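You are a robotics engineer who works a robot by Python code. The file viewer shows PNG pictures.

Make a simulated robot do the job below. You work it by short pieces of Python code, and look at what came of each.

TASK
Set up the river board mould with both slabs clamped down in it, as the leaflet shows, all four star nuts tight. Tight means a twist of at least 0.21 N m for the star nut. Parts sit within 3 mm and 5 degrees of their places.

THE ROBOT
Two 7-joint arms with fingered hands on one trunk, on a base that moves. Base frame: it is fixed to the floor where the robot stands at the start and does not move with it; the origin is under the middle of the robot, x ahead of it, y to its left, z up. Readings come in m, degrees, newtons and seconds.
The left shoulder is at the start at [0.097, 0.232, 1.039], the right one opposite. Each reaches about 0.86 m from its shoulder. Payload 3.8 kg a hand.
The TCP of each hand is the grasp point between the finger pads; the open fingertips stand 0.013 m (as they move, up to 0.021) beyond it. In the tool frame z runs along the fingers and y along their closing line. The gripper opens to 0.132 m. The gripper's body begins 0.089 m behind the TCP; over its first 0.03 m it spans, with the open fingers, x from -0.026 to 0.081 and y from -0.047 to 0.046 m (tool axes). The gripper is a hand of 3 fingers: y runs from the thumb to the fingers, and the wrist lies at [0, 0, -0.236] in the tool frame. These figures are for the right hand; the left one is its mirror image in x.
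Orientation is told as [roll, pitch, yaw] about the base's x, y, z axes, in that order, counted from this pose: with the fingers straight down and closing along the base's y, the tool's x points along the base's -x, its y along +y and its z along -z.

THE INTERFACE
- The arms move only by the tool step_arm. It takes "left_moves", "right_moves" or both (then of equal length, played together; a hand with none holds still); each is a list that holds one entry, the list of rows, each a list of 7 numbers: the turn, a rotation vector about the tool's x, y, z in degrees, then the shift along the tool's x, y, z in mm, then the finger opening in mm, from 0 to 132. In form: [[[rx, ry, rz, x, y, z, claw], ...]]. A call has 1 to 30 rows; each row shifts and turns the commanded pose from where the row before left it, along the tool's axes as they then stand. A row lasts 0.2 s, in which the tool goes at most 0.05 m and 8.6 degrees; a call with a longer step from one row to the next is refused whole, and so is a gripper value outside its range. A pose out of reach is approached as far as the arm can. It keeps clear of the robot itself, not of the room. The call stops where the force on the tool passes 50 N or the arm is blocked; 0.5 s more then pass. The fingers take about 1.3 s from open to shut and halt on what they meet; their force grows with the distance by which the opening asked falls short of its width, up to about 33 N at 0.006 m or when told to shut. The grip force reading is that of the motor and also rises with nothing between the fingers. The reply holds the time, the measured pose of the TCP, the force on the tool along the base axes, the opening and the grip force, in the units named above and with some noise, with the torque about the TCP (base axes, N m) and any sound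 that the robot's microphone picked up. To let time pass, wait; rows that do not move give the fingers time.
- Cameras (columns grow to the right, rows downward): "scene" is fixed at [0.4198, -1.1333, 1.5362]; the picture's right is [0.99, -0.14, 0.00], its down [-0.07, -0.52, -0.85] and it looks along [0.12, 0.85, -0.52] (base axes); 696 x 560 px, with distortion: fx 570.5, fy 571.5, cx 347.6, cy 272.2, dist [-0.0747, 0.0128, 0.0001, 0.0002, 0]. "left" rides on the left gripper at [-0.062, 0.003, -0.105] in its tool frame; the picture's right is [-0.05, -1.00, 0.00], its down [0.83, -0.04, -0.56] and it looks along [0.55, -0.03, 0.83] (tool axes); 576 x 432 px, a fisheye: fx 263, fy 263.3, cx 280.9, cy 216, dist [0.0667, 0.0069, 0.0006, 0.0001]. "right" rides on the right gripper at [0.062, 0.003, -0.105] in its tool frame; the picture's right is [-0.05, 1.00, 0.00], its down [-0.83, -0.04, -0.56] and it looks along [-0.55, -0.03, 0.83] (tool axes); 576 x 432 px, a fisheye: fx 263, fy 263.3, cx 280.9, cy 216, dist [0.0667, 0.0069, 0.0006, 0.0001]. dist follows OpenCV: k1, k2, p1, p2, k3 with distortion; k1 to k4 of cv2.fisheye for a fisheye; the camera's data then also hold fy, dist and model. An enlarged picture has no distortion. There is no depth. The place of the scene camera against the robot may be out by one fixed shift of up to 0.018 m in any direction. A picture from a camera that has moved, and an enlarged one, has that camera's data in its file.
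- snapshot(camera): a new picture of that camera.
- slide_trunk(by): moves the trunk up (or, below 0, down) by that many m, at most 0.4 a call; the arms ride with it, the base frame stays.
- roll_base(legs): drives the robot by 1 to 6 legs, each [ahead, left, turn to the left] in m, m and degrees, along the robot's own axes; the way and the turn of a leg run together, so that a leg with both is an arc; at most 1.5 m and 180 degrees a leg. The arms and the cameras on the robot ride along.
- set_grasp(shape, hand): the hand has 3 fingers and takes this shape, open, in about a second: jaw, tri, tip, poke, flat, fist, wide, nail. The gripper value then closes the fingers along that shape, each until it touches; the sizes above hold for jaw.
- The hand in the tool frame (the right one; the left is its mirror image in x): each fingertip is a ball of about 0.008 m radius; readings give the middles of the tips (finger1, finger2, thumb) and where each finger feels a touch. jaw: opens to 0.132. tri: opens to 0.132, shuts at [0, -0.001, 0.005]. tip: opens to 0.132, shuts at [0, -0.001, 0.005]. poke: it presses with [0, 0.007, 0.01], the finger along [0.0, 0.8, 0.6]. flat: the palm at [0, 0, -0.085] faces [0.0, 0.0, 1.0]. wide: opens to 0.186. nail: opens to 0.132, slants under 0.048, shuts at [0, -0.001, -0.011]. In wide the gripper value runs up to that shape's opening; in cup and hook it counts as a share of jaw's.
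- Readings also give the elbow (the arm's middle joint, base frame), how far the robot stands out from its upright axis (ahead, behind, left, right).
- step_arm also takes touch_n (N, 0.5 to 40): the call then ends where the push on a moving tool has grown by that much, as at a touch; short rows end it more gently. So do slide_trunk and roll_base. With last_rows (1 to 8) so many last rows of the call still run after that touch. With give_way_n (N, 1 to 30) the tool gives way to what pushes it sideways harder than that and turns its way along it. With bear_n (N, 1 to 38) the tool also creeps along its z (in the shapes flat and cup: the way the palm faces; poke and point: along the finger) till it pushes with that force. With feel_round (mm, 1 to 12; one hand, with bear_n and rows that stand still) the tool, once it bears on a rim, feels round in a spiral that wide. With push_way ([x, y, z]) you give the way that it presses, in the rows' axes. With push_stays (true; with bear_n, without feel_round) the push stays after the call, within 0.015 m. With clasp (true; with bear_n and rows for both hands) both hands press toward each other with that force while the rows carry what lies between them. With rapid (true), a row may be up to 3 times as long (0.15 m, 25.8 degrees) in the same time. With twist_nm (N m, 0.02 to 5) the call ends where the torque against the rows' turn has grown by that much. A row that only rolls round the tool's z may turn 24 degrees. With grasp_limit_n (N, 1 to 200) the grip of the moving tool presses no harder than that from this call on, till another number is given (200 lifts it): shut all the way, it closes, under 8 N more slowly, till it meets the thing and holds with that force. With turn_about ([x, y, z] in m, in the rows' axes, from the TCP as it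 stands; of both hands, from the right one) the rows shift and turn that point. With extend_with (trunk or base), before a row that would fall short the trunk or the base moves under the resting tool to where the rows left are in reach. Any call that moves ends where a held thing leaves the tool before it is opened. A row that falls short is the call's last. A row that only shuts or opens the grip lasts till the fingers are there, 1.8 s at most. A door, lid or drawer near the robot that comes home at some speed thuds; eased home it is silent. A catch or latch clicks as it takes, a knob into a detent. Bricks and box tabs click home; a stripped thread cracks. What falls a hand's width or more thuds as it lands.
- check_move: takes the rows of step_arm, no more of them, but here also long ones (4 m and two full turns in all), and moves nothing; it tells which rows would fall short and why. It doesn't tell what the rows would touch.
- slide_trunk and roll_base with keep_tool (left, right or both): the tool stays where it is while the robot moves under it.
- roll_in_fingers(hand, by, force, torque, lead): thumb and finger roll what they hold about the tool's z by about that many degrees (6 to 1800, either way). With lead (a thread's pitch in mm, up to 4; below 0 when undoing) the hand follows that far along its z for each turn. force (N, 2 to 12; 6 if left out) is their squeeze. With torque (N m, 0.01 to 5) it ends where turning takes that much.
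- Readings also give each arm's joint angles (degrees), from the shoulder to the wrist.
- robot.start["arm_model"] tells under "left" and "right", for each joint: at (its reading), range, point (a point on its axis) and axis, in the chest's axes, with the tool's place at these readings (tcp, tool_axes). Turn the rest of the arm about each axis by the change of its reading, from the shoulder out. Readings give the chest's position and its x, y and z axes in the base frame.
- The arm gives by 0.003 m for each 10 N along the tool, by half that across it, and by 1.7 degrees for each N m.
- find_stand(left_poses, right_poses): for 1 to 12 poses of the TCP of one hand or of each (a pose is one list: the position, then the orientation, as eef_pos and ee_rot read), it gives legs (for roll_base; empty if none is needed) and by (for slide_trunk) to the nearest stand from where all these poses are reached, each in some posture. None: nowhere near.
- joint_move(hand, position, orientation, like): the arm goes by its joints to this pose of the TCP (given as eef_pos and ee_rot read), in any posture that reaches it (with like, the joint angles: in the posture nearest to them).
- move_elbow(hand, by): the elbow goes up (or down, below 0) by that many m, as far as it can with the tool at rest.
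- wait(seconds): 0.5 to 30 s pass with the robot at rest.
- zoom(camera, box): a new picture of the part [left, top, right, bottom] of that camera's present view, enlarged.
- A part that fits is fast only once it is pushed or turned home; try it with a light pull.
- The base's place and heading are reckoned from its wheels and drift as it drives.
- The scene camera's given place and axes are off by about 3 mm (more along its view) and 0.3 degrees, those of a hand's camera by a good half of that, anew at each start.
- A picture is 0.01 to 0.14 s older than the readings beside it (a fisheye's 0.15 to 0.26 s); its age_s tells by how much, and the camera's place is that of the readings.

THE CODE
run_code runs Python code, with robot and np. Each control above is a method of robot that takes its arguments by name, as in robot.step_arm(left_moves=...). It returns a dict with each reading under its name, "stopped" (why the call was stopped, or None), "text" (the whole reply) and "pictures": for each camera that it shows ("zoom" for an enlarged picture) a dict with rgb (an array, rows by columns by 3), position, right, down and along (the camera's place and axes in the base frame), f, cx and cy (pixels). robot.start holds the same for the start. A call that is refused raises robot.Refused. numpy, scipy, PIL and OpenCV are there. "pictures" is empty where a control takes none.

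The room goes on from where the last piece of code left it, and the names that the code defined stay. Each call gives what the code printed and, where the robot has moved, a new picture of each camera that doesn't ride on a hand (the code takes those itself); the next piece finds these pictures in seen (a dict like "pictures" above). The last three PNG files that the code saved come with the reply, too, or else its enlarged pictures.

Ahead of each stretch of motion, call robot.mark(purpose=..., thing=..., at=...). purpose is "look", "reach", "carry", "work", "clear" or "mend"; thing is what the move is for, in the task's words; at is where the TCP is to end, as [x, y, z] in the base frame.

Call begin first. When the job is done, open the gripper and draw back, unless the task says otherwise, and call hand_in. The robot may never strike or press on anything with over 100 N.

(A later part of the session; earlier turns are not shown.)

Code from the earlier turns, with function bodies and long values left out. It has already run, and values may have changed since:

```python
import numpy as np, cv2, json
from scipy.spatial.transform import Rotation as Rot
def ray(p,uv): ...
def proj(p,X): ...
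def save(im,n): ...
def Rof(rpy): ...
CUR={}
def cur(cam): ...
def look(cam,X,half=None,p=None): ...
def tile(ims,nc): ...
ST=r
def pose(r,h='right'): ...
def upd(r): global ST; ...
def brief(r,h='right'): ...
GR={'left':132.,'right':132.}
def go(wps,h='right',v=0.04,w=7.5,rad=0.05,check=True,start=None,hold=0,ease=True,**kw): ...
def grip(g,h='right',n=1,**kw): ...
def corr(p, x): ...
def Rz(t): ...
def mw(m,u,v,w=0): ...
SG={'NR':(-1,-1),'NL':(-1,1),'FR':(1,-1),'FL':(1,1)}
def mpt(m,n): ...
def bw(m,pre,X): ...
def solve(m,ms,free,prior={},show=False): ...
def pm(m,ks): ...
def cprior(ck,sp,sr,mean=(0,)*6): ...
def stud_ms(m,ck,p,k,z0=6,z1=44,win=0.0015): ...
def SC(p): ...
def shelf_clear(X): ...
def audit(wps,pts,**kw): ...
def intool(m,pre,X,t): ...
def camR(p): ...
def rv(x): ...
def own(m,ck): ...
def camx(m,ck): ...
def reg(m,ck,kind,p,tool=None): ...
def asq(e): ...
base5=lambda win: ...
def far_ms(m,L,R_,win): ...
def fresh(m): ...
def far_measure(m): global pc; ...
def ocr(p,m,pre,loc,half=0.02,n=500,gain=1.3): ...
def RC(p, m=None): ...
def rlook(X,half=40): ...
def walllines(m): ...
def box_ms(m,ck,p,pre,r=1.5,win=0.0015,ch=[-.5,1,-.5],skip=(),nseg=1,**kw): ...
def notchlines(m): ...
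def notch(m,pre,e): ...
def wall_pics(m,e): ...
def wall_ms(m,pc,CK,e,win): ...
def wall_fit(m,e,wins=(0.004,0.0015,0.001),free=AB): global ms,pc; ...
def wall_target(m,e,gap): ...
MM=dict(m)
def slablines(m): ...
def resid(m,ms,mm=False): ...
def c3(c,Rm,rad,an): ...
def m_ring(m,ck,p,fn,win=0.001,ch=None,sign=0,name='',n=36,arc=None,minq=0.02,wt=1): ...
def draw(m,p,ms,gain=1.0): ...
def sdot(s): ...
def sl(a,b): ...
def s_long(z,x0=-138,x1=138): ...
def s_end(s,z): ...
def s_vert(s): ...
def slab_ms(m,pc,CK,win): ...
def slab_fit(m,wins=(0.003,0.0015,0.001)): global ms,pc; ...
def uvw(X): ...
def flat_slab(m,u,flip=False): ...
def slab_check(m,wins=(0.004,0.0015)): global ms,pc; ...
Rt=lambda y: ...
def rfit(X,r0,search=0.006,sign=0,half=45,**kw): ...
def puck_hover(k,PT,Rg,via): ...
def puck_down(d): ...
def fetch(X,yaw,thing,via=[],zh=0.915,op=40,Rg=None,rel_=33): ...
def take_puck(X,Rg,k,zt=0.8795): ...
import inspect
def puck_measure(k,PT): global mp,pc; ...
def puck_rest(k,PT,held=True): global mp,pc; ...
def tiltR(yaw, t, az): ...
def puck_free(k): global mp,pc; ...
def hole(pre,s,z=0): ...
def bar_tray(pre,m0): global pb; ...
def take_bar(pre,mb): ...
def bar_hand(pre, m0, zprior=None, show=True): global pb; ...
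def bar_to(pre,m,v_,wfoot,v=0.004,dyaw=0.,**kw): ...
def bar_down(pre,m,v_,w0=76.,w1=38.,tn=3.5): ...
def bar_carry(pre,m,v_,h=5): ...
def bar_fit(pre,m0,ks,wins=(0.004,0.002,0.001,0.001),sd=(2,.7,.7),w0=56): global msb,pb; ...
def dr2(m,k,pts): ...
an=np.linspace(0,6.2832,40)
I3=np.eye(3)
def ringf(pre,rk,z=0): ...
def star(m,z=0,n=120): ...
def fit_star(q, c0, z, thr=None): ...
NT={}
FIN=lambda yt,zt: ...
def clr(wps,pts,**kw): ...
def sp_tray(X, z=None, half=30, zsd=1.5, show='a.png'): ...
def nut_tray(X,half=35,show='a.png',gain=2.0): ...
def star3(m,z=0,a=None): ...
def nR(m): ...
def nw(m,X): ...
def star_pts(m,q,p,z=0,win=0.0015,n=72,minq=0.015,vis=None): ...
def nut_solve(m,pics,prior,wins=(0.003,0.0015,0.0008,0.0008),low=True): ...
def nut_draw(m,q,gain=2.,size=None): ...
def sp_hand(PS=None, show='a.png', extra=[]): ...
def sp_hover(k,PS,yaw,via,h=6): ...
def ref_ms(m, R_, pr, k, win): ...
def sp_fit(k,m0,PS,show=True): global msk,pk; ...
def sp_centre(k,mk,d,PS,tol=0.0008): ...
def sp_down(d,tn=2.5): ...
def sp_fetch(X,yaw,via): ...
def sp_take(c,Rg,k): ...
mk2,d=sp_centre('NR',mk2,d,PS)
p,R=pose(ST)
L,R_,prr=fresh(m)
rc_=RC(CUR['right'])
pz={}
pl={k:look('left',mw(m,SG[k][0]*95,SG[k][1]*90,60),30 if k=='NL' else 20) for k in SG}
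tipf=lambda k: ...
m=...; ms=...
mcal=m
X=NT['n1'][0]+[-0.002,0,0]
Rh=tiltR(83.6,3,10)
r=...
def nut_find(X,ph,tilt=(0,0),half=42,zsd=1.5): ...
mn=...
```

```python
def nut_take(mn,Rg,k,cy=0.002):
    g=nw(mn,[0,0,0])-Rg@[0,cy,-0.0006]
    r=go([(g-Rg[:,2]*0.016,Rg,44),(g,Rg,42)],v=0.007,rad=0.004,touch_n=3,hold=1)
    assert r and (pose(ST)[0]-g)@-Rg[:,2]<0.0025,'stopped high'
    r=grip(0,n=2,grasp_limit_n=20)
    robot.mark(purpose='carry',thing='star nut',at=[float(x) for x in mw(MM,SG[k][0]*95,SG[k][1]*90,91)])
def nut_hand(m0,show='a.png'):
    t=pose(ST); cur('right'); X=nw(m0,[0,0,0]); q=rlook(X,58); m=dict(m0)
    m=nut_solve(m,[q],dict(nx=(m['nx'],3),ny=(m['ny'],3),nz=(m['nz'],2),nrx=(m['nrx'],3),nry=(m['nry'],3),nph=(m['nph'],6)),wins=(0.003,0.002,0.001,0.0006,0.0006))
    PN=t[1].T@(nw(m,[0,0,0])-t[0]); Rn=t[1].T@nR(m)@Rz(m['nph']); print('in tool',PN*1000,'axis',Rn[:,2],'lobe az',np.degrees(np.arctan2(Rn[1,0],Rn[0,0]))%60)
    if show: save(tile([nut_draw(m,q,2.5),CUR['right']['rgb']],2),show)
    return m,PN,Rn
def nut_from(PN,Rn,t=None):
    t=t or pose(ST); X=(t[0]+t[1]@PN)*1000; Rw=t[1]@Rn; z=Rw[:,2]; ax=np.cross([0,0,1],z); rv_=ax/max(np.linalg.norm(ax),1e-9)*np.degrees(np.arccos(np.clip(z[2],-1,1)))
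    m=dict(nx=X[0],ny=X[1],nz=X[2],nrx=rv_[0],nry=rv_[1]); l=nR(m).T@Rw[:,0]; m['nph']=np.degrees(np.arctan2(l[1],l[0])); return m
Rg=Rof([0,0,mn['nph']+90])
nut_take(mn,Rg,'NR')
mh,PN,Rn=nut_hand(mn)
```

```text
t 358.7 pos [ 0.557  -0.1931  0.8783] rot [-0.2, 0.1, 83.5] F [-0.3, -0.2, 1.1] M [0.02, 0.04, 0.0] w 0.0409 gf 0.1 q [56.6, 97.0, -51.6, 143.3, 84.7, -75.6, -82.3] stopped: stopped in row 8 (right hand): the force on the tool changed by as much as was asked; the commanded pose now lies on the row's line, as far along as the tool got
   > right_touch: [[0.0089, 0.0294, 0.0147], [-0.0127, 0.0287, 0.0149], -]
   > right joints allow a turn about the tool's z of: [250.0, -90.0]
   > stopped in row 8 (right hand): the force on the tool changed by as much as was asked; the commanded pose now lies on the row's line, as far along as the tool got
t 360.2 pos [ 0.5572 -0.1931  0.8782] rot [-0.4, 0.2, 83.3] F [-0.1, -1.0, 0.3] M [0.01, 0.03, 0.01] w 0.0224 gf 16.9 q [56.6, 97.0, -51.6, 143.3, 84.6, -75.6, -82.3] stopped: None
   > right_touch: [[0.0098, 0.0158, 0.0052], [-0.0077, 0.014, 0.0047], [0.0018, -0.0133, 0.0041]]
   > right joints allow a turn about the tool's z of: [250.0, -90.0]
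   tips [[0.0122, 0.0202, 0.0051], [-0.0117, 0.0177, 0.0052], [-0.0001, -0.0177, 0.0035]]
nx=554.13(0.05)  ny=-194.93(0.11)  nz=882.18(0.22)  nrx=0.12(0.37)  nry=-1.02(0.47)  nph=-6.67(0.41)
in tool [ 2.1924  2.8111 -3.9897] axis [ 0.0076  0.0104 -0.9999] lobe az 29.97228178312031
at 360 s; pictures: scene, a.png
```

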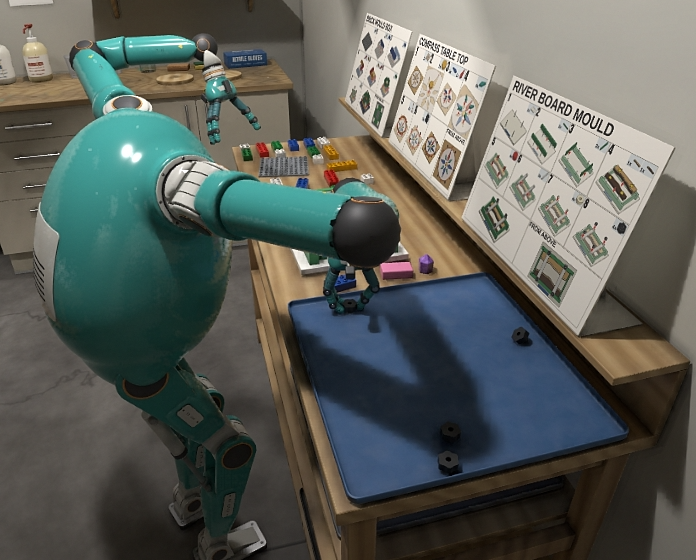

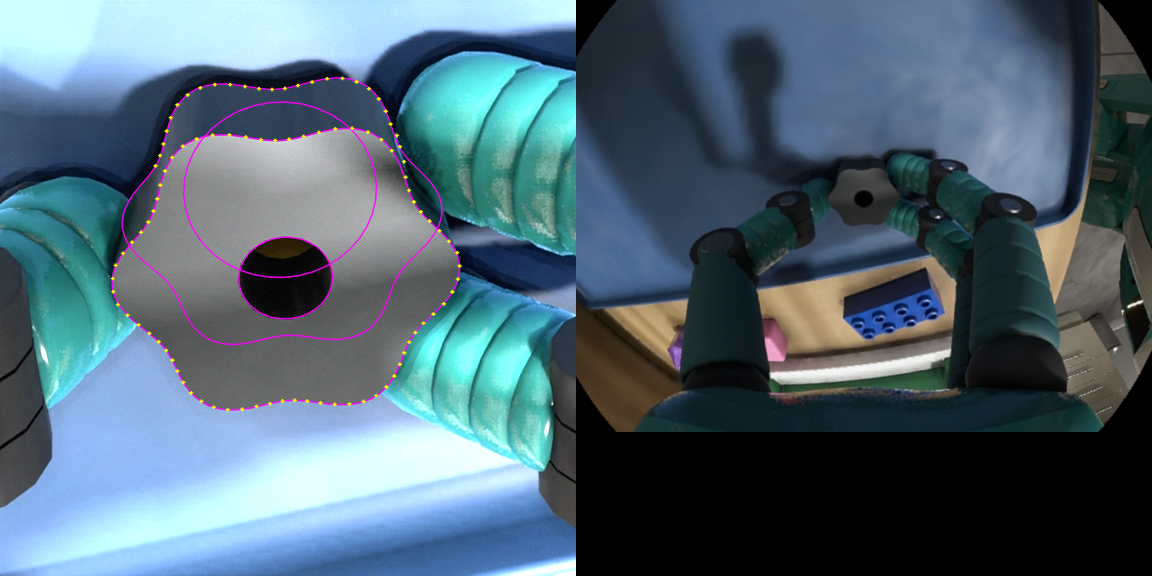

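```python
def nut_hover(k,PN,yaw,via,h=5):
    Rg=Rof([0,0,yaw]); tp=mpt(MM,'s'+k)+[0,0,(h+18)/1000]-Rg@PN
    return go(via+[(np.r_[tp[:2],0.997],Rg),(tp,Rg)],v=0.042,rad=[0.025]+[0.06]*(len(via)-1)+[0.012],hold=3)
_resid0=resid if '_resid0' not in globals() else _resid0
def resid(m,ms,mm=False):
    o=[e for e in ms if e['kind']!='s']; r0=iter(_resid0(m,o,mm)); out=[]; cache={}
    for e in ms:
        if e['kind']!='s': out.append(next(r0)); continue
        ck=e['ck']
        if ck not in cache: x=camx(m,ck); cache[ck]=(np.array(x[:3])/1000,Rot.from_rotvec(x[3:],degrees=True).as_matrix())
        C=e['p']['position']+cache[ck][0]; d=e['rays']@cache[ck][1].T; X=star3(m,e['z'],e['a']); T_=star3(m,e['z'],e['a']+0.005)-X
        nn=np.cross(T_,d); nn/=np.linalg.norm(nn,axis=1,keepdims=True); r=((X-C)*nn).sum(1); dist=np.linalg.norm(X[0]-C)
        out.append(r*1000 if mm else r*e['wt']*4/np.sqrt(max(len(r),20))/(0.00012+0.5*dist/min(e['p']['f'],1700)))
    return out
def m_star(m,ck,p,z,win,vis=None,wt=1,**kw):
    e=star_pts(m,corr(p,camx(m,ck)),p,z,win,vis=vis,**kw)
    return [] if len(e['a'])<6 else [dict(ck=ck,p=p,uv=e['uv'],rays=ray(p,e['uv']),a=e['a'],z=z,kind='s',name='star',wt=wt)]
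def drawn(m,p,ms,ck,gain=2.):
    im=draw(m,p,[e for e in ms if e['kind']!='s'],gain); q=corr(p,camx(m,ck))
    for X_ in (star3(m),star3(m,-12),nw(m,np.c_[10*np.cos(an),10*np.sin(an),0*an-18])): cv2.polylines(im,[np.round(proj(q,X_)*16).astype(np.int32)],False,(255,0,255),1,cv2.LINE_AA,4)
    for e in ms:
        if e['p'] is p and e['kind']=='s':
            for u in e['uv']: cv2.circle(im,tuple(int(round(x*16)) for x in u),20,(255,255,0),-1,cv2.LINE_AA,4)
    return im
NKEY=['nx','ny','nz','nrx','nry','nph']
def nut_fit(k,m0,usel=True,sdt=1.5,show='a.png',sdz=2.5):
    global pk,msk
    m=dict(MM); L,R_,prr=fresh(m); prr.update(cprior(R_,1.8,.15)); rc_=RC(CUR['right']); m.update({x:m0[x] for x in NKEY}); X=nw(m,[0,0,0]); S_=mpt(m,'s'+k); dist=np.linalg.norm(S_-CUR['left']['position'])
    pk={'R':look('right',X,62,rc_),'L':look('left',(S_+X)/2,max(12,8/dist)),'Rw':look('right',mw(m,SG[k][0]*85,SG[k][1]*90,50),120,rc_)}
    azf=lambda C:np.arctan2(*(C-X)[[1,0]]); az=azf(rc_['position']); azl=azf(CUR['left']['position'])
    holef=lambda m:(nw(m,[0,0,0]),nR(m),0.0043)
    for it,win in enumerate((0.004,0.003,0.0015,0.001,0.0007)):
        w2=min(win,0.002)
        ms=m_star(m,R_,pk['R'],0,w2)+m_ring(m,R_,pk['R'],holef,w2,None,1,'i')
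        if it>0: ms+=m_star(m,R_,pk['R'],-12,min(w2,0.001),vis=lambda a:np.cos(a-az)>0.6)
        ms+=ref_ms(m,R_,[pk['Rw']],k,win)
        if it>1 and usel:
            ms+=m_star(m,L,pk['L'],0,w2,wt=0.7)+m_star(m,L,pk['L'],-12,w2,vis=lambda a:np.cos(a-azl)>0.2,wt=0.7)+m_ring(m,L,pk['L'],holef,0.001,None,1,'i')
            wb=uvw(nw(m,[0,0,-18]))[2]
            if wb>74: ms+=stud_ms(m,L,pk['L'],k,63.5,min(71,wb-7),0.0008)
        m=solve(m,ms,[],{**prr,'nx':(m0['nx'],3),'ny':(m0['ny'],3),'nz':(m0['nz'],sdz),'nph':(m0['nph'],5),'nrx':(m0['nrx'],0.1 if it<1 else sdt),'nry':(m0['nry'],0.1 if it<1 else sdt)})
    pm(m,NKEY); pm(m,prr); msk=ms; m['_R']=R_; m['_L']=L
    d=S_-nw(m,[0,0,-18]); print('hub foot to stud tip (mm)',d*1000)
    ims=[drawn(m,pk['R'],ms,R_,2.),drawn(m,pk['L'],ms,L,2.),draw(m,pk['Rw'],[e for e in ms if e['kind']!='s'],1.)]
    if show: save(tile(ims,3),show)
    return m,d
p,R=pose(ST)
r=nut_hover('NR',PN,168,[(p+[0.004,0.002,0.07],R),((0.545,-0.08,0.99),Rof([0,0,125]))])
if r: m1,d=nut_fit('NR',nut_from(PN,Rn))
```

```text
t 363.9 pos [0.4871 0.0591 0.9717] rot [0.1, -0.4, 168.2] F [-0.6, -1.3, 1.1] M [0.01, 0.01, -0.02] w 0.0221 gf 17.9 q [96.3, 44.7, -61.2, 123.3, 94.7, -98.4, -132.3] stopped: None
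   > right_touch: [[0.0089, 0.0163, 0.0049], [-0.0062, 0.0129, 0.0046], [0.0011, -0.0135, 0.0039]]
   > right joints allow a turn about the tool's z of: [310.0, -40.0]
nx=490.97(0.19)  ny=55.83(0.18)  nz=974.82(0.41)  nrx=0.96(0.39)  nry=1.48(0.38)  nph=77.58(0.49)
L78.x=-0.23(0.43)  L78.y=-0.10(0.47)  L78.z=0.24(0.44)  L78.a=-0.06(0.06)  L78.b=-0.02(0.07)  L78.c=-0.05(0.05)  R78.x=1.51(0.20)  R78.y=0.26(0.17)  R78.z=-1.52(0.40)  R78.a=0.01(0.14)  R78.b=0.03(0.13)  R78.c=-0.04(0.11)
hub foot to stud tip (mm) [-1.7123 -1.7885 -1.9635]
at 364 s; pictures: scene, a.png
```

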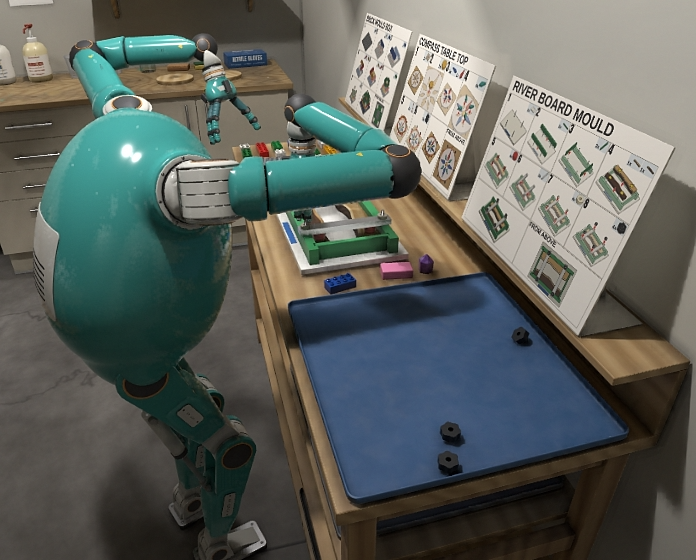

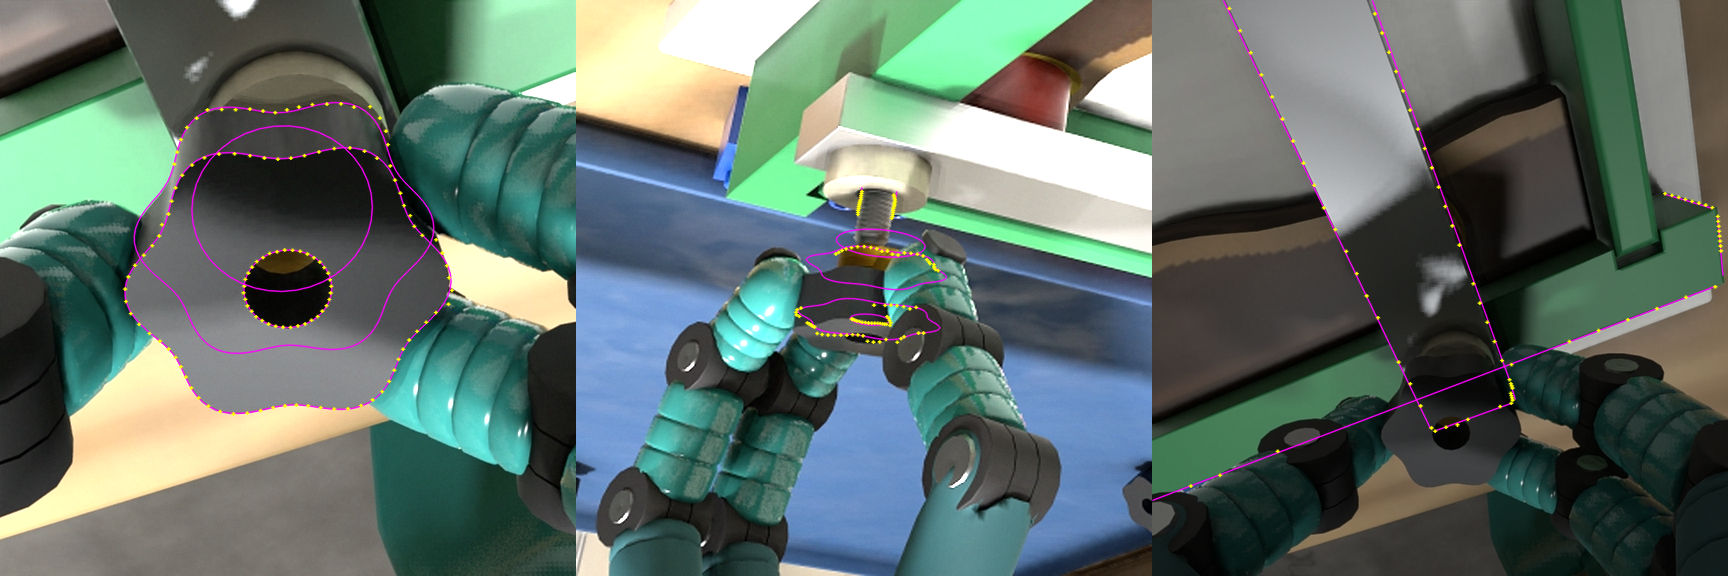

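```python
m1,d=nut_fit('NR',nut_from(PN,Rn),usel=False,show=None)
L=m1['_L']; q=look('left',mpt(MM,'sNR')+[0,0,0.008],10); qc=corr(q,camx(m1,L))
im=np.clip(q['rgb']*2.2,0,255).astype(np.uint8); im=cv2.resize(im,None,fx=1.6,fy=1.6,interpolation=cv2.INTER_CUBIC); im2=im.copy()
for X_,col in ((star3(m1),(255,0,255)),(star3(m1,-12),(255,0,255)),(nw(m1,np.c_[8*np.cos(an),8*np.sin(an),0*an-18]),(0,255,255)),(nw(m1,np.c_[8*np.cos(an),8*np.sin(an),0*an-20]),(255,255,0)),(c3(mpt(MM,'sNR'),I3,0.0029,an),(255,0,0))):
    cv2.polylines(im2,[np.round((proj(qc,X_)*1.6+0.3)*16).astype(np.int32)],False,col,1,cv2.LINE_AA,4)
save(np.hstack([im,im2]),'a.png')
cur('scene'); save(np.clip(look('scene',mpt(MM,'sNR')+[0,0,0.008],20)['rgb']*2.5,0,255).astype(np.uint8),'b.png')
```

```text
nx=490.61(0.36)  ny=55.50(0.21)  nz=975.00(0.59)  nrx=0.65(0.57)  nry=0.99(0.45)  nph=77.83(0.56)
L79.x=0.00(0.50)  L79.y=0.00(0.50)  L79.z=0.00(0.50)  L79.a=0.00(0.08)  L79.b=0.00(0.08)  L79.c=0.00(0.08)  R79.x=1.05(0.34)  R79.y=-0.05(0.19)  R79.z=-1.55(0.54)  R79.a=0.06(0.14)  R79.b=-0.02(0.15)  R79.c=0.10(0.12)
hub foot to stud tip (mm) [-1.5083 -1.3589 -2.1388]
at 364 s; pictures: a.png, b.png
```

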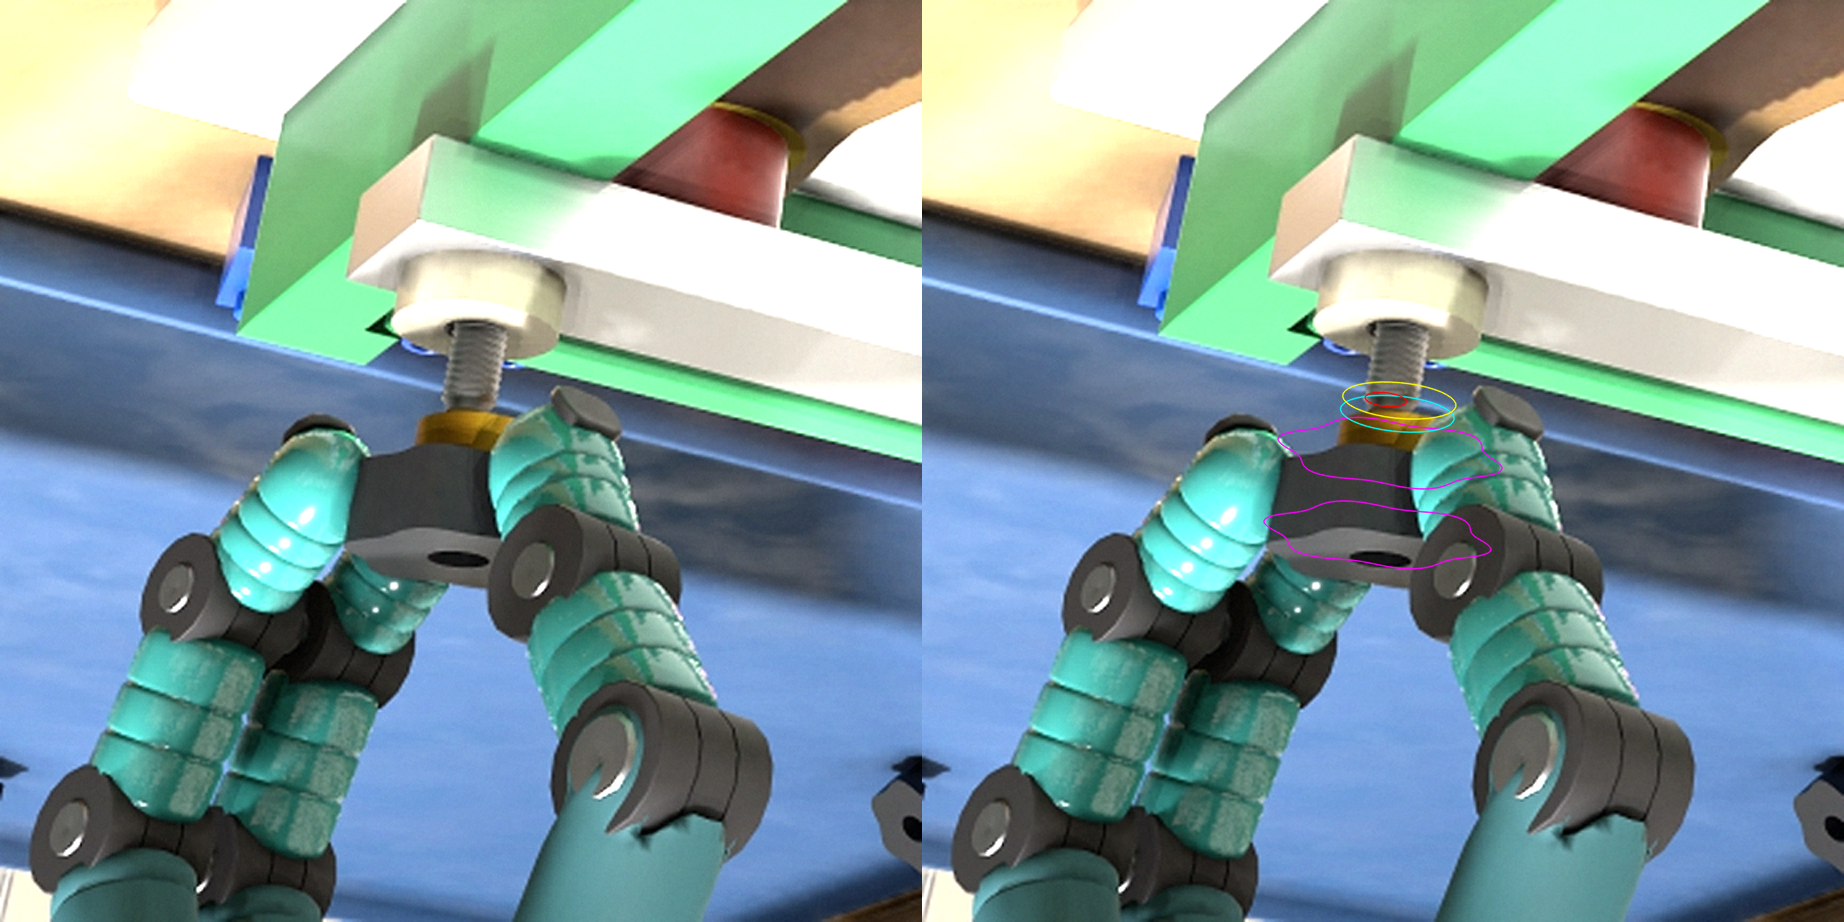

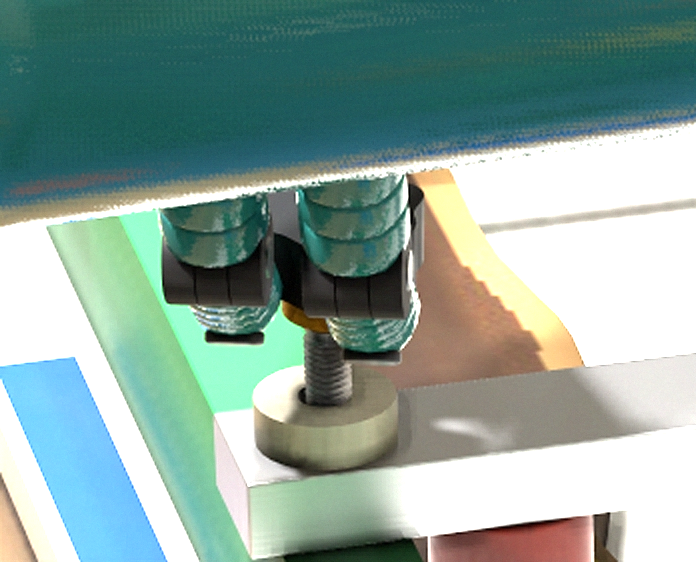

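```python
src=inspect.getsource(nut_fit).replace("sdz=2.5):","sdz=2.5,dz=0.):").replace("m.update({x:m0[x] for x in NKEY});","m.update({x:m0[x] for x in NKEY}); m['nz']+=dz; m[R_+'.z']=dz; m0=dict(m0,nz=m['nz']); prr[R_+'.z']=(dz,1.8);").replace("if it>1 and usel:","if it>0 and usel:").replace("'nz':(m0['nz'],sdz)","'nz':(m0['nz'],sdz if it>0 else 0.1)"); exec(src)
m1,d=nut_fit('NR',nut_from(PN,Rn),dz=2.8)
print(' '.join('%s:%s %.2f|'%(e['ck'],e['name'],np.median(r_)) for e,r_ in zip(msk,resid(m1,msk,True))))
save(cv2.resize(draw(m1,pk['Rw'],[e for e in msk if e['kind']!='s'],2.),None,fx=2,fy=2,interpolation=cv2.INTER_CUBIC),'b.png')
```

```text
nx=491.00(0.17)  ny=55.53(0.18)  nz=976.14(0.43)  nrx=1.25(0.37)  nry=1.22(0.35)  nph=77.41(0.49)
L80.x=-0.28(0.43)  L80.y=0.10(0.47)  L80.z=-0.67(0.44)  L80.a=0.12(0.06)  L80.b=0.10(0.07)  L80.c=-0.05(0.05)  R80.x=1.46(0.19)  R80.y=0.06(0.17)  R80.z=-0.47(0.43)  R80.a=0.14(0.14)  R80.b=-0.08(0.13)  R80.c=-0.08(0.11)
hub foot to stud tip (mm) [-1.8214 -1.5801 -3.287 ]
R80:star -0.02| R80:i -0.02| R80:star 0.02| R80:x-- -0.31| R80:x++ 0.22| R80:y-+ -0.44| R80:z-- 0.33| R80:x++ -0.32| R80:y-+ -0.39| R80:z-- -0.30| L80:star 0.01| L80:star -0.01| L80:i -0.16| L80:NR+ 0.01| L80:NR- -0.11|
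at 364 s; pictures: a.png, b.png
```

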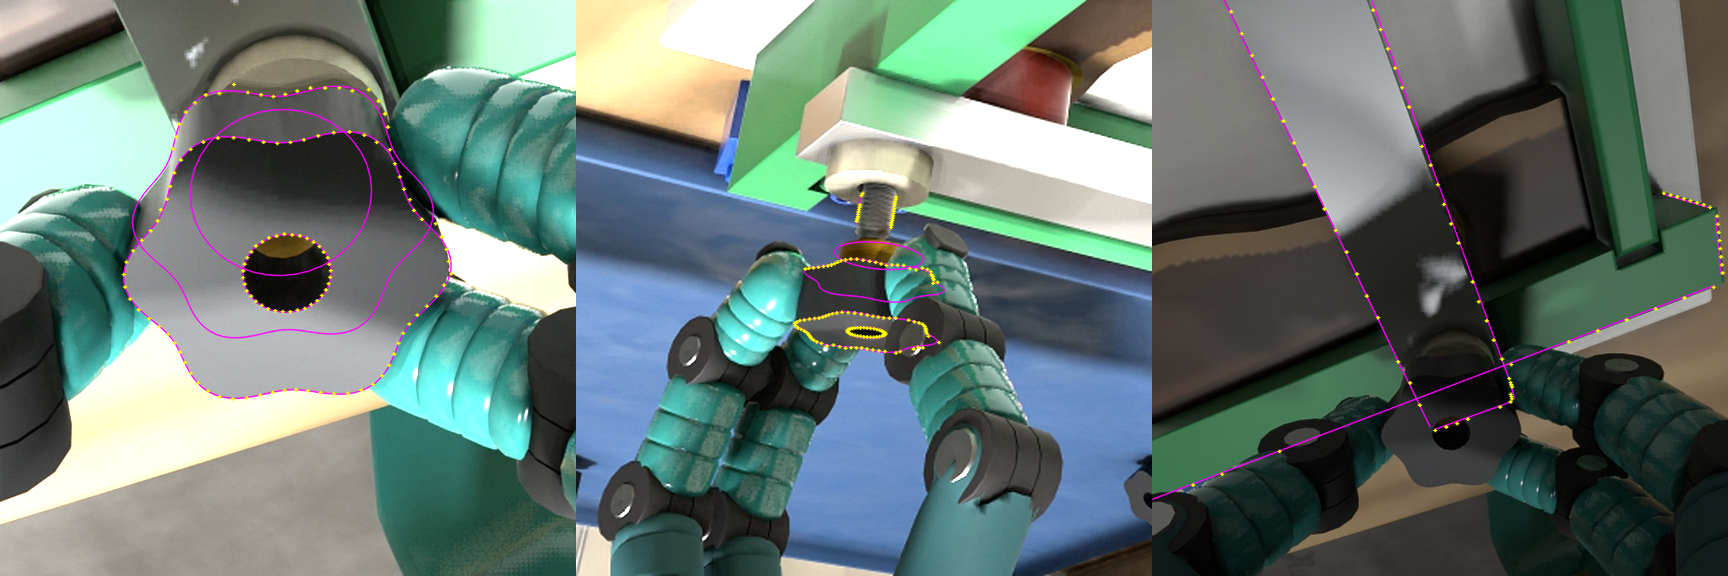

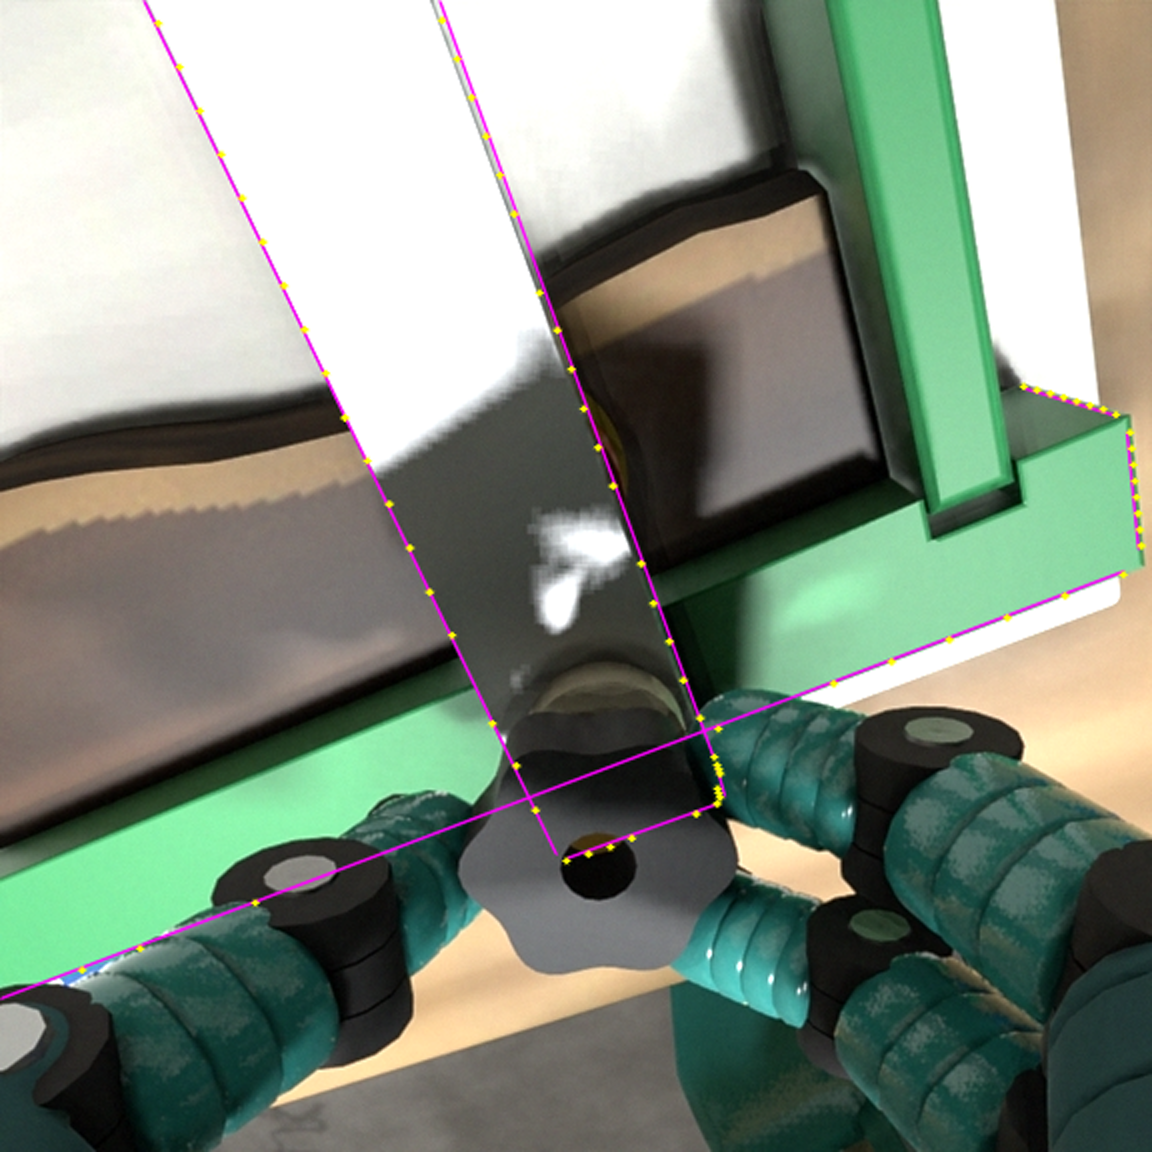

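```python
def unocc(m,ms,rn=18):
    t=pose(ST); out=[]
    for e in ms:
        x=camx(m,e['ck']); C=(e['p']['position']+x[:3]/1000-t[0])@t[1]*1000; d=(e['rays']@rv(x[3:]).T)@t[1]; bad=np.zeros(len(d),bool)
        if e['ck'][0]=='R':
            for z in np.arange(-85,16,3.):
                P=C+d*((z-C[2])/d[:,2:3]); yi=np.interp(z,[-85,-25,5,15],[20,26,8,14]); yo=np.interp(z,[-85,-25,5,15],[55,62,38,32])
                bad|=(P[:,1]>yi)&(P[:,1]<yo)&(abs(P[:,0])<24)|(-P[:,1]>yi)&(-P[:,1]<yo)&(abs(P[:,0])<13)
                if z>-8: bad|=np.hypot(P[:,0]-1,P[:,1]-2)<rn
        if (~bad).sum()>=3: out.append(dict(e,uv=e['uv'][~bad],rays=e['rays'][~bad],wt=e.get('wt',1)*np.sqrt((~bad).mean())))
    return out
def nut_fit(k,m0,usel=True,sdt=1.5,show='a.png',dz=0.):
    global pk,msk
    m=dict(MM); L,R_,prr=fresh(m); prr.update(cprior(R_,2.0,.15)); rc_=RC(CUR['right']); m.update({x:m0[x] for x in NKEY}); m['nz']+=dz; m[R_+'.z']=dz; z0=m['nz']
    X=nw(m,[0,0,0]); S_=mpt(m,'s'+k); dist=np.linalg.norm(S_-CUR['left']['position']); bar='F' if SG[k][1]>0 else 'E'
    pk={'R':look('right',X,62,rc_),'L':look('left',(S_+X)/2-[0,0,0.008],max(12,8/dist)),'Rw':look('right',mw(m,SG[k][0]*85,SG[k][1]*90,50),120,rc_)}
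    azf=lambda C:np.arctan2(*(C-X)[[1,0]]); az=azf(rc_['position']); azl=azf(CUR['left']['position'])
    holef=lambda m:(nw(m,[0,0,0]),nR(m),0.0043)
    msL=[e for e in box_ms(m,L,pk['L'],bar,0.3,0.001,None) if e['name'][0]!='x' or e['name'][2]=='-']
    for it,win in enumerate((0.004,0.003,0.002,0.001,0.0007)):
        w2=min(win,0.002)
        ms=m_star(m,R_,pk['R'],0,w2)+m_ring(m,R_,pk['R'],holef,w2,None,1,'i')+msL
        if it>0: ms+=m_star(m,R_,pk['R'],-12,min(w2,0.001),vis=lambda a:np.cos(a-az)>0.6)
        ms+=[dict(e,wt=e['wt']*0.7) for e in unocc(m,ref_ms(m,R_,[pk['Rw']],k,win))]
        if it>0 and usel:
            ms+=m_star(m,L,pk['L'],0,w2,wt=0.7)+m_star(m,L,pk['L'],-12,w2,vis=lambda a:np.cos(a-azl)>0.2,wt=0.7)+m_ring(m,L,pk['L'],holef,min(w2,0.0015),None,1,'i')
            wb=uvw(nw(m,[0,0,-18]))[2]
            if wb>74: ms+=stud_ms(m,L,pk['L'],k,63.5,min(71,wb-7),0.0008)
        m=solve(m,ms,[],{**prr,'nx':(m0['nx'],3),'ny':(m0['ny'],3),'nz':(z0,3 if it>0 else 0.1),'nph':(m0['nph'],5),'nrx':(m0['nrx'],0.1 if it<1 else sdt),'nry':(m0['nry'],0.1 if it<1 else sdt)})
    pm(m,NKEY); pm(m,prr); msk=ms; m['_R']=R_; m['_L']=L
    d=S_-nw(m,[0,0,-18]); print('hub foot to stud tip (mm)',d*1000)
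    ims=[drawn(m,pk['R'],ms,R_,2.),drawn(m,pk['L'],ms,L,2.),draw(m,pk['Rw'],[e for e in ms if e['kind']!='s'],1.)]
    if show: save(tile(ims,3),show)
    return m,d
m1,d=nut_fit('NR',nut_from(PN,Rn),dz=2.3)
print(' '.join('%s:%s %.2f|'%(e['ck'],e['name'],np.median(r_)) for e,r_ in zip(msk,resid(m1,msk,True))))
t=pose(ST); print('in tool',t[1].T@(nw(m1,[0,0,0])-t[0]-own(m1,m1['_R'])[:3]/1000)*1000)
```

```text
nx=490.83(0.18)  ny=55.42(0.23)  nz=977.57(0.18)  nrx=1.33(0.37)  nry=1.57(0.34)  nph=77.27(0.48)
L81.x=-0.24(0.43)  L81.y=-0.05(0.47)  L81.z=-0.26(0.43)  L81.a=0.04(0.05)  L81.b=0.03(0.07)  L81.c=-0.05(0.05)  R81.x=1.39(0.20)  R81.y=-0.09(0.22)  R81.z=1.14(0.30)  R81.a=0.07(0.14)  R81.b=0.01(0.14)  R81.c=-0.05(0.13)
hub foot to stud tip (mm) [-1.5441 -1.4934 -4.7197]
R81:star -0.00| R81:i -0.02| L81:x+- 0.00| L81:z-- 0.03| R81:star -0.02| R81:x-- -0.23| R81:x++ 0.02| R81:x++ -0.76| R81:y-+ -0.52| R81:z-- -0.27| L81:star -0.00| L81:star -0.01| L81:i -0.13| L81:NR+ 0.08| L81:NR- -0.10|
in tool [ 2.9916  3.0422 -4.7492]
at 364 s; pictures: a.png
```

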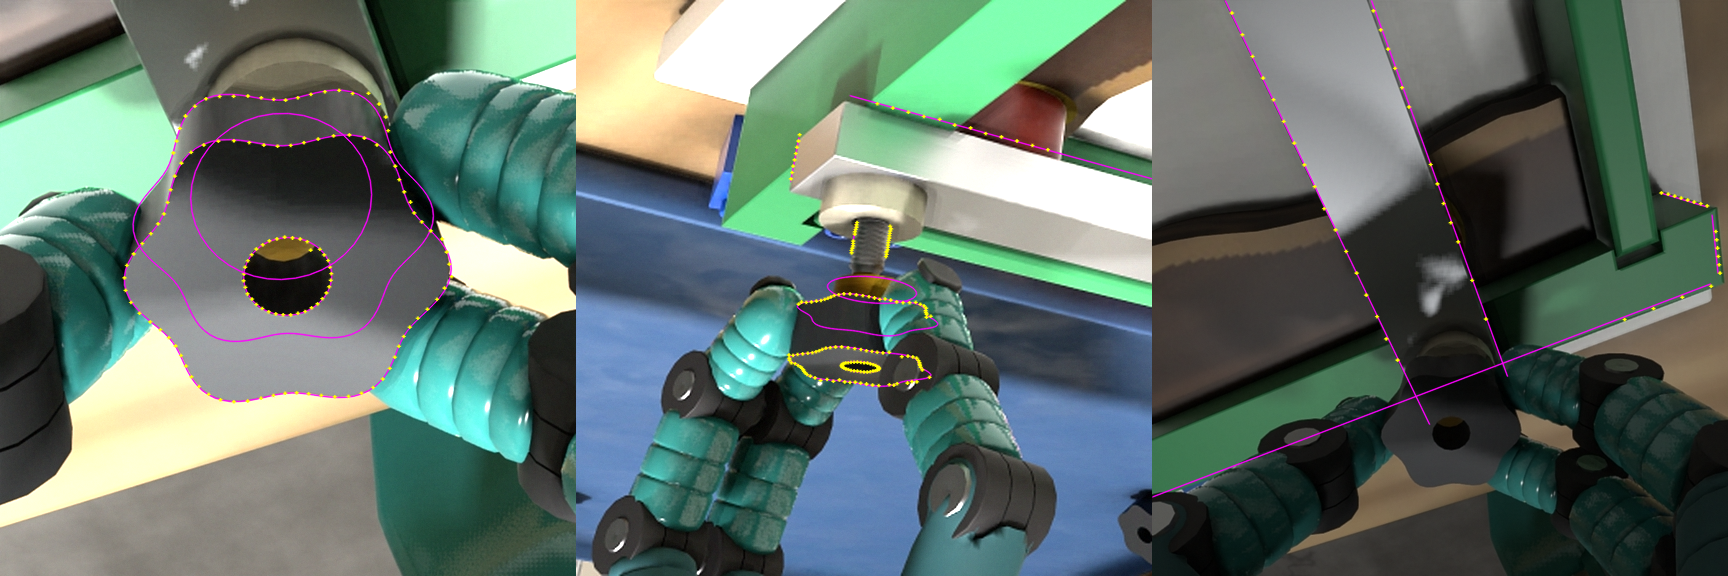

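```python
def nut_align(k,m,h=0.0022,level=True):
    p,R=pose(ST); D=nR(m).T if level else I3; F=nw(m,[0,0,-18]); tgt=mpt(MM,'s'+k)+[0,0,h]
    tp=tgt+D@(p-F); t0=pose(ST); PN_=t0[1].T@(nw(m,[0,0,0])-t0[0]); Rn_=t0[1].T@nR(m)@Rz(m['nph'])
    r=go([(tp,D@R)],v=0.002,w=1.2,hold=3); return nut_from(PN_,Rn_,(tp,D@R))
m0=nut_align('NR',m1); m2,d=nut_fit('NR',m0)
```

```text
t 365.4 pos [0.4854 0.0567 0.9708] rot [1.0, 1.2, 168.2] F [0.2, -0.2, 0.3] M [-0.01, 0.0, 0.04] w 0.0221 gf 18.3 q [97.2, 43.6, -62.1, 123.4, 94.4, -99.5, -130.9] stopped: None
   > right_touch: [[0.0098, 0.0172, 0.0053], [-0.0071, 0.0129, 0.0041], [0.0011, -0.0134, 0.0042]]
   > right joints allow a turn about the tool's z of: [300.0, -40.0]
nx=488.72(0.18)  ny=54.43(0.23)  nz=976.75(0.18)  nrx=0.14(0.38)  nry=0.57(0.35)  nph=77.66(0.48)
L82.x=-0.25(0.43)  L82.y=0.00(0.47)  L82.z=-0.23(0.43)  L82.a=0.04(0.05)  L82.b=0.04(0.07)  L82.c=-0.05(0.05)  R82.x=1.16(0.20)  R82.y=1.03(0.23)  R82.z=1.44(0.31)  R82.a=0.04(0.14)  R82.b=0.02(0.14)  R82.c=-0.03(0.13)
hub foot to stud tip (mm) [ 0.2511 -0.1296 -3.8897]
at 365 s; pictures: scene, a.png
```

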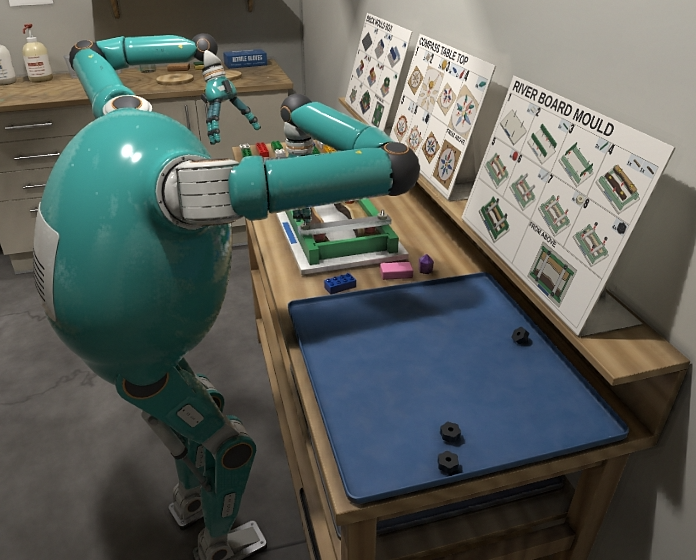

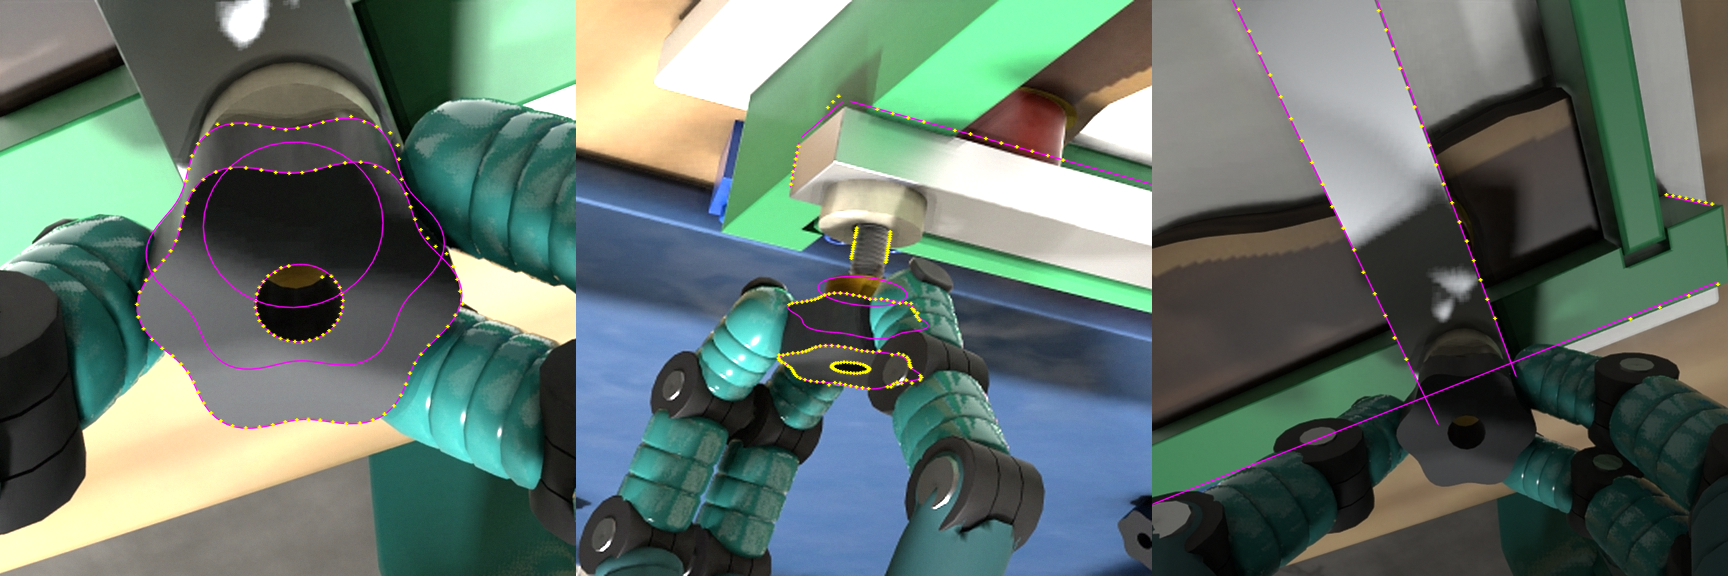

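```python
t0=pose(ST); p,R=t0; PNt=R.T@(nw(m2,[0,0,0])-p); Rnt=R.T@nR(m2)@Rz(m2['nph'])
r=go([(p+[d[0],d[1],-0.010],R)],v=0.0015,touch_n=3,hold=1)
m3,d=nut_fit('NR',nut_from(PNt,Rnt))
```

```text
t 367.9 pos [0.485  0.0575 0.9622] rot [1.0, 1.2, 168.2] F [0.3, -0.5, 1.0] M [-0.01, -0.01, 0.01] w 0.022 gf 20.0 q [97.5, 43.9, -63.7, 123.9, 93.6, -98.1, -130.8] stopped: stopped in row 9 (right hand): the force on the tool changed by as much as was asked; the commanded pose now lies on the row's line, as far along as the tool got
   > right_touch: [[0.0102, 0.016, 0.0049], [-0.0081, 0.0133, 0.0038], [0.0023, -0.013, 0.0045]]
   > right joints allow a turn about the tool's z of: [300.0, -40.0]
   > stopped in row 9 (right hand): the force on the tool changed by as much as was asked; the commanded pose now lies on the row's line, as far along as the tool got
nx=488.93(0.20)  ny=54.12(0.23)  nz=969.38(0.18)  nrx=0.25(0.38)  nry=0.02(0.34)  nph=77.90(0.47)
L83.x=-0.17(0.43)  L83.y=-0.13(0.47)  L83.z=0.16(0.43)  L83.a=-0.05(0.05)  L83.b=-0.00(0.07)  L83.c=-0.05(0.05)  R83.x=1.57(0.22)  R83.y=-0.30(0.23)  R83.z=2.58(0.30)  R83.a=-0.00(0.15)  R83.b=0.05(0.14)  R83.c=-0.09(0.13)
hub foot to stud tip (mm) [-0.131   0.1407  3.4849]
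at 368 s; pictures: scene, a.png
```

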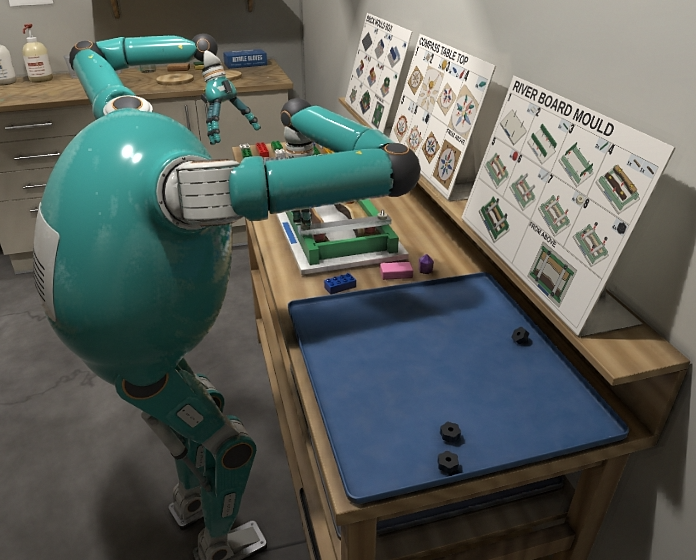

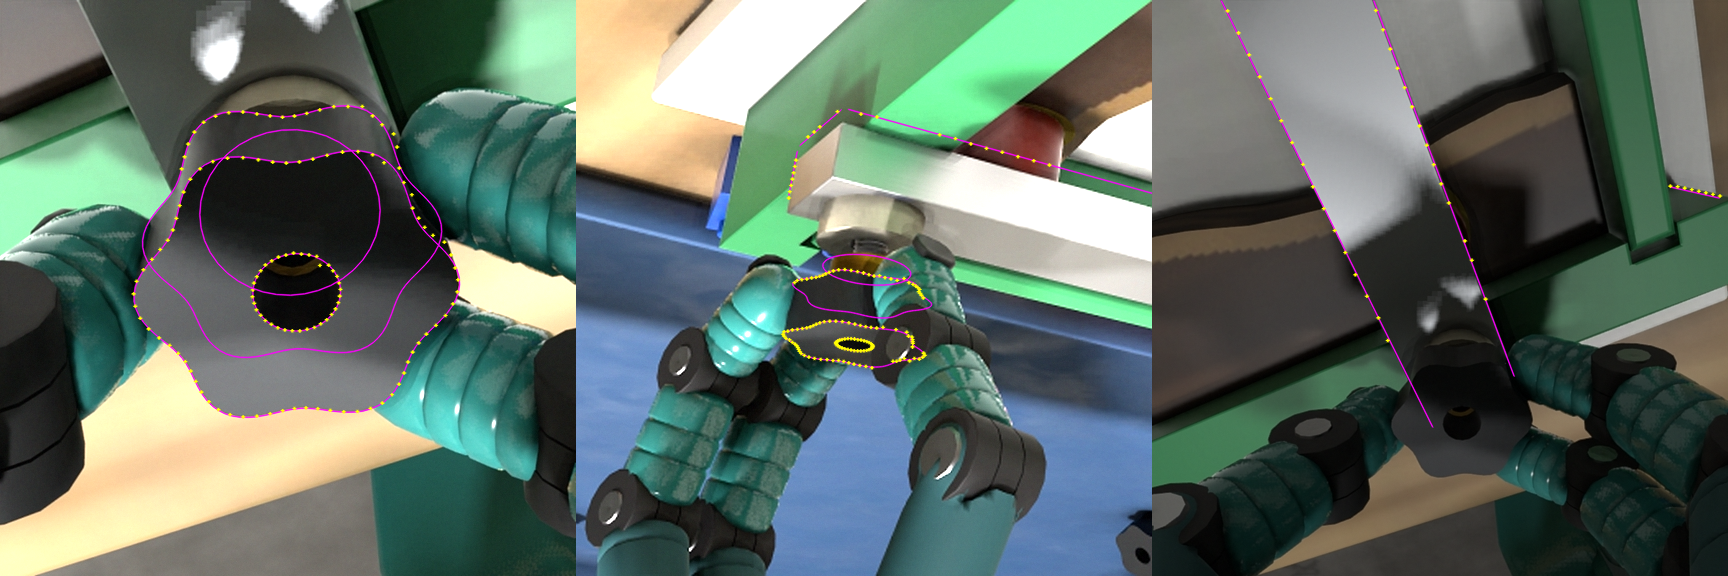

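```python
def in_tool(m):
    t=pose(ST); x=own(m,m['_R']); Rt=rv(x[3:])@t[1]; return Rt.T@(nw(m,[0,0,0])-t[0]-x[:3]/1000), Rt.T@nR(m)@Rz(m['nph'])
def turn_rows(PN,ang,step,ax=None,lead=1.25,g=0.):
    ax=np.array([0,0,1.]) if ax is None else ax; n=int(np.ceil(abs(ang)/step)); a=ang/n; Rs=Rot.from_rotvec(ax*a,degrees=True).as_matrix()
    s=(PN-Rs@PN)*1000+ax*lead*a/360
    return [[float(x) for x in np.r_[ax*a,s,g]]]*n
PN3,Rn3=in_tool(m3); print(PN3*1000,Rn3[:,2]); ax=pose(ST)[1].T@np.array([0,0,-1.]); print(ax)
robot.mark(purpose='work',thing='star nut',at=[float(x) for x in pose(ST)[0]])
r=upd(robot.step_arm(right_moves=[turn_rows(PN3,120,8.,ax)],bear_n=3,twist_nm=0.15)); brief(r,'right')
m4,d=nut_fit('NR',dict(nut_from(PN3,Rn3),nx=m3['nx'],ny=m3['ny'],nz=m3['nz']-0.3))
```

```text
[ 3.038   2.6003 -4.4901] [ 0.0213  0.0218 -0.9995]
[-0.0209 -0.0174  0.9996]
t 371.3 pos [0.4909 0.0553 0.9624] rot [0.9, 1.2, 47.9] F [0.3, 1.4, 1.9] M [0.02, -0.03, 0.02] w 0.0225 gf 20.4 q [97.2, 46.8, -64.2, 123.2, 95.3, -95.0, -13.8] stopped: None
   > right_touch: [[0.0105, 0.0156, 0.0056], [-0.0078, 0.0134, 0.004], [0.002, -0.0138, 0.0036]]
   > right joints allow a turn about the tool's z of: [190.0, -150.0]
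nx=488.58(0.27)  ny=56.76(0.46)  nz=970.42(0.26)  nrx=-0.56(0.37)  nry=-0.46(0.37)  nph=-42.06(0.49)
L84.x=-0.16(0.43)  L84.y=-0.18(0.47)  L84.z=0.09(0.43)  L84.a=-0.02(0.05)  L84.b=-0.00(0.07)  L84.c=-0.06(0.05)  R84.x=1.62(0.29)  R84.y=1.81(0.45)  R84.z=3.12(0.38)  R84.a=0.01(0.14)  R84.b=-0.02(0.14)  R84.c=-0.00(0.15)
hub foot to stud tip (mm) [ 0.0735 -2.2412  2.4398]
at 371 s; pictures: scene, a.png
```

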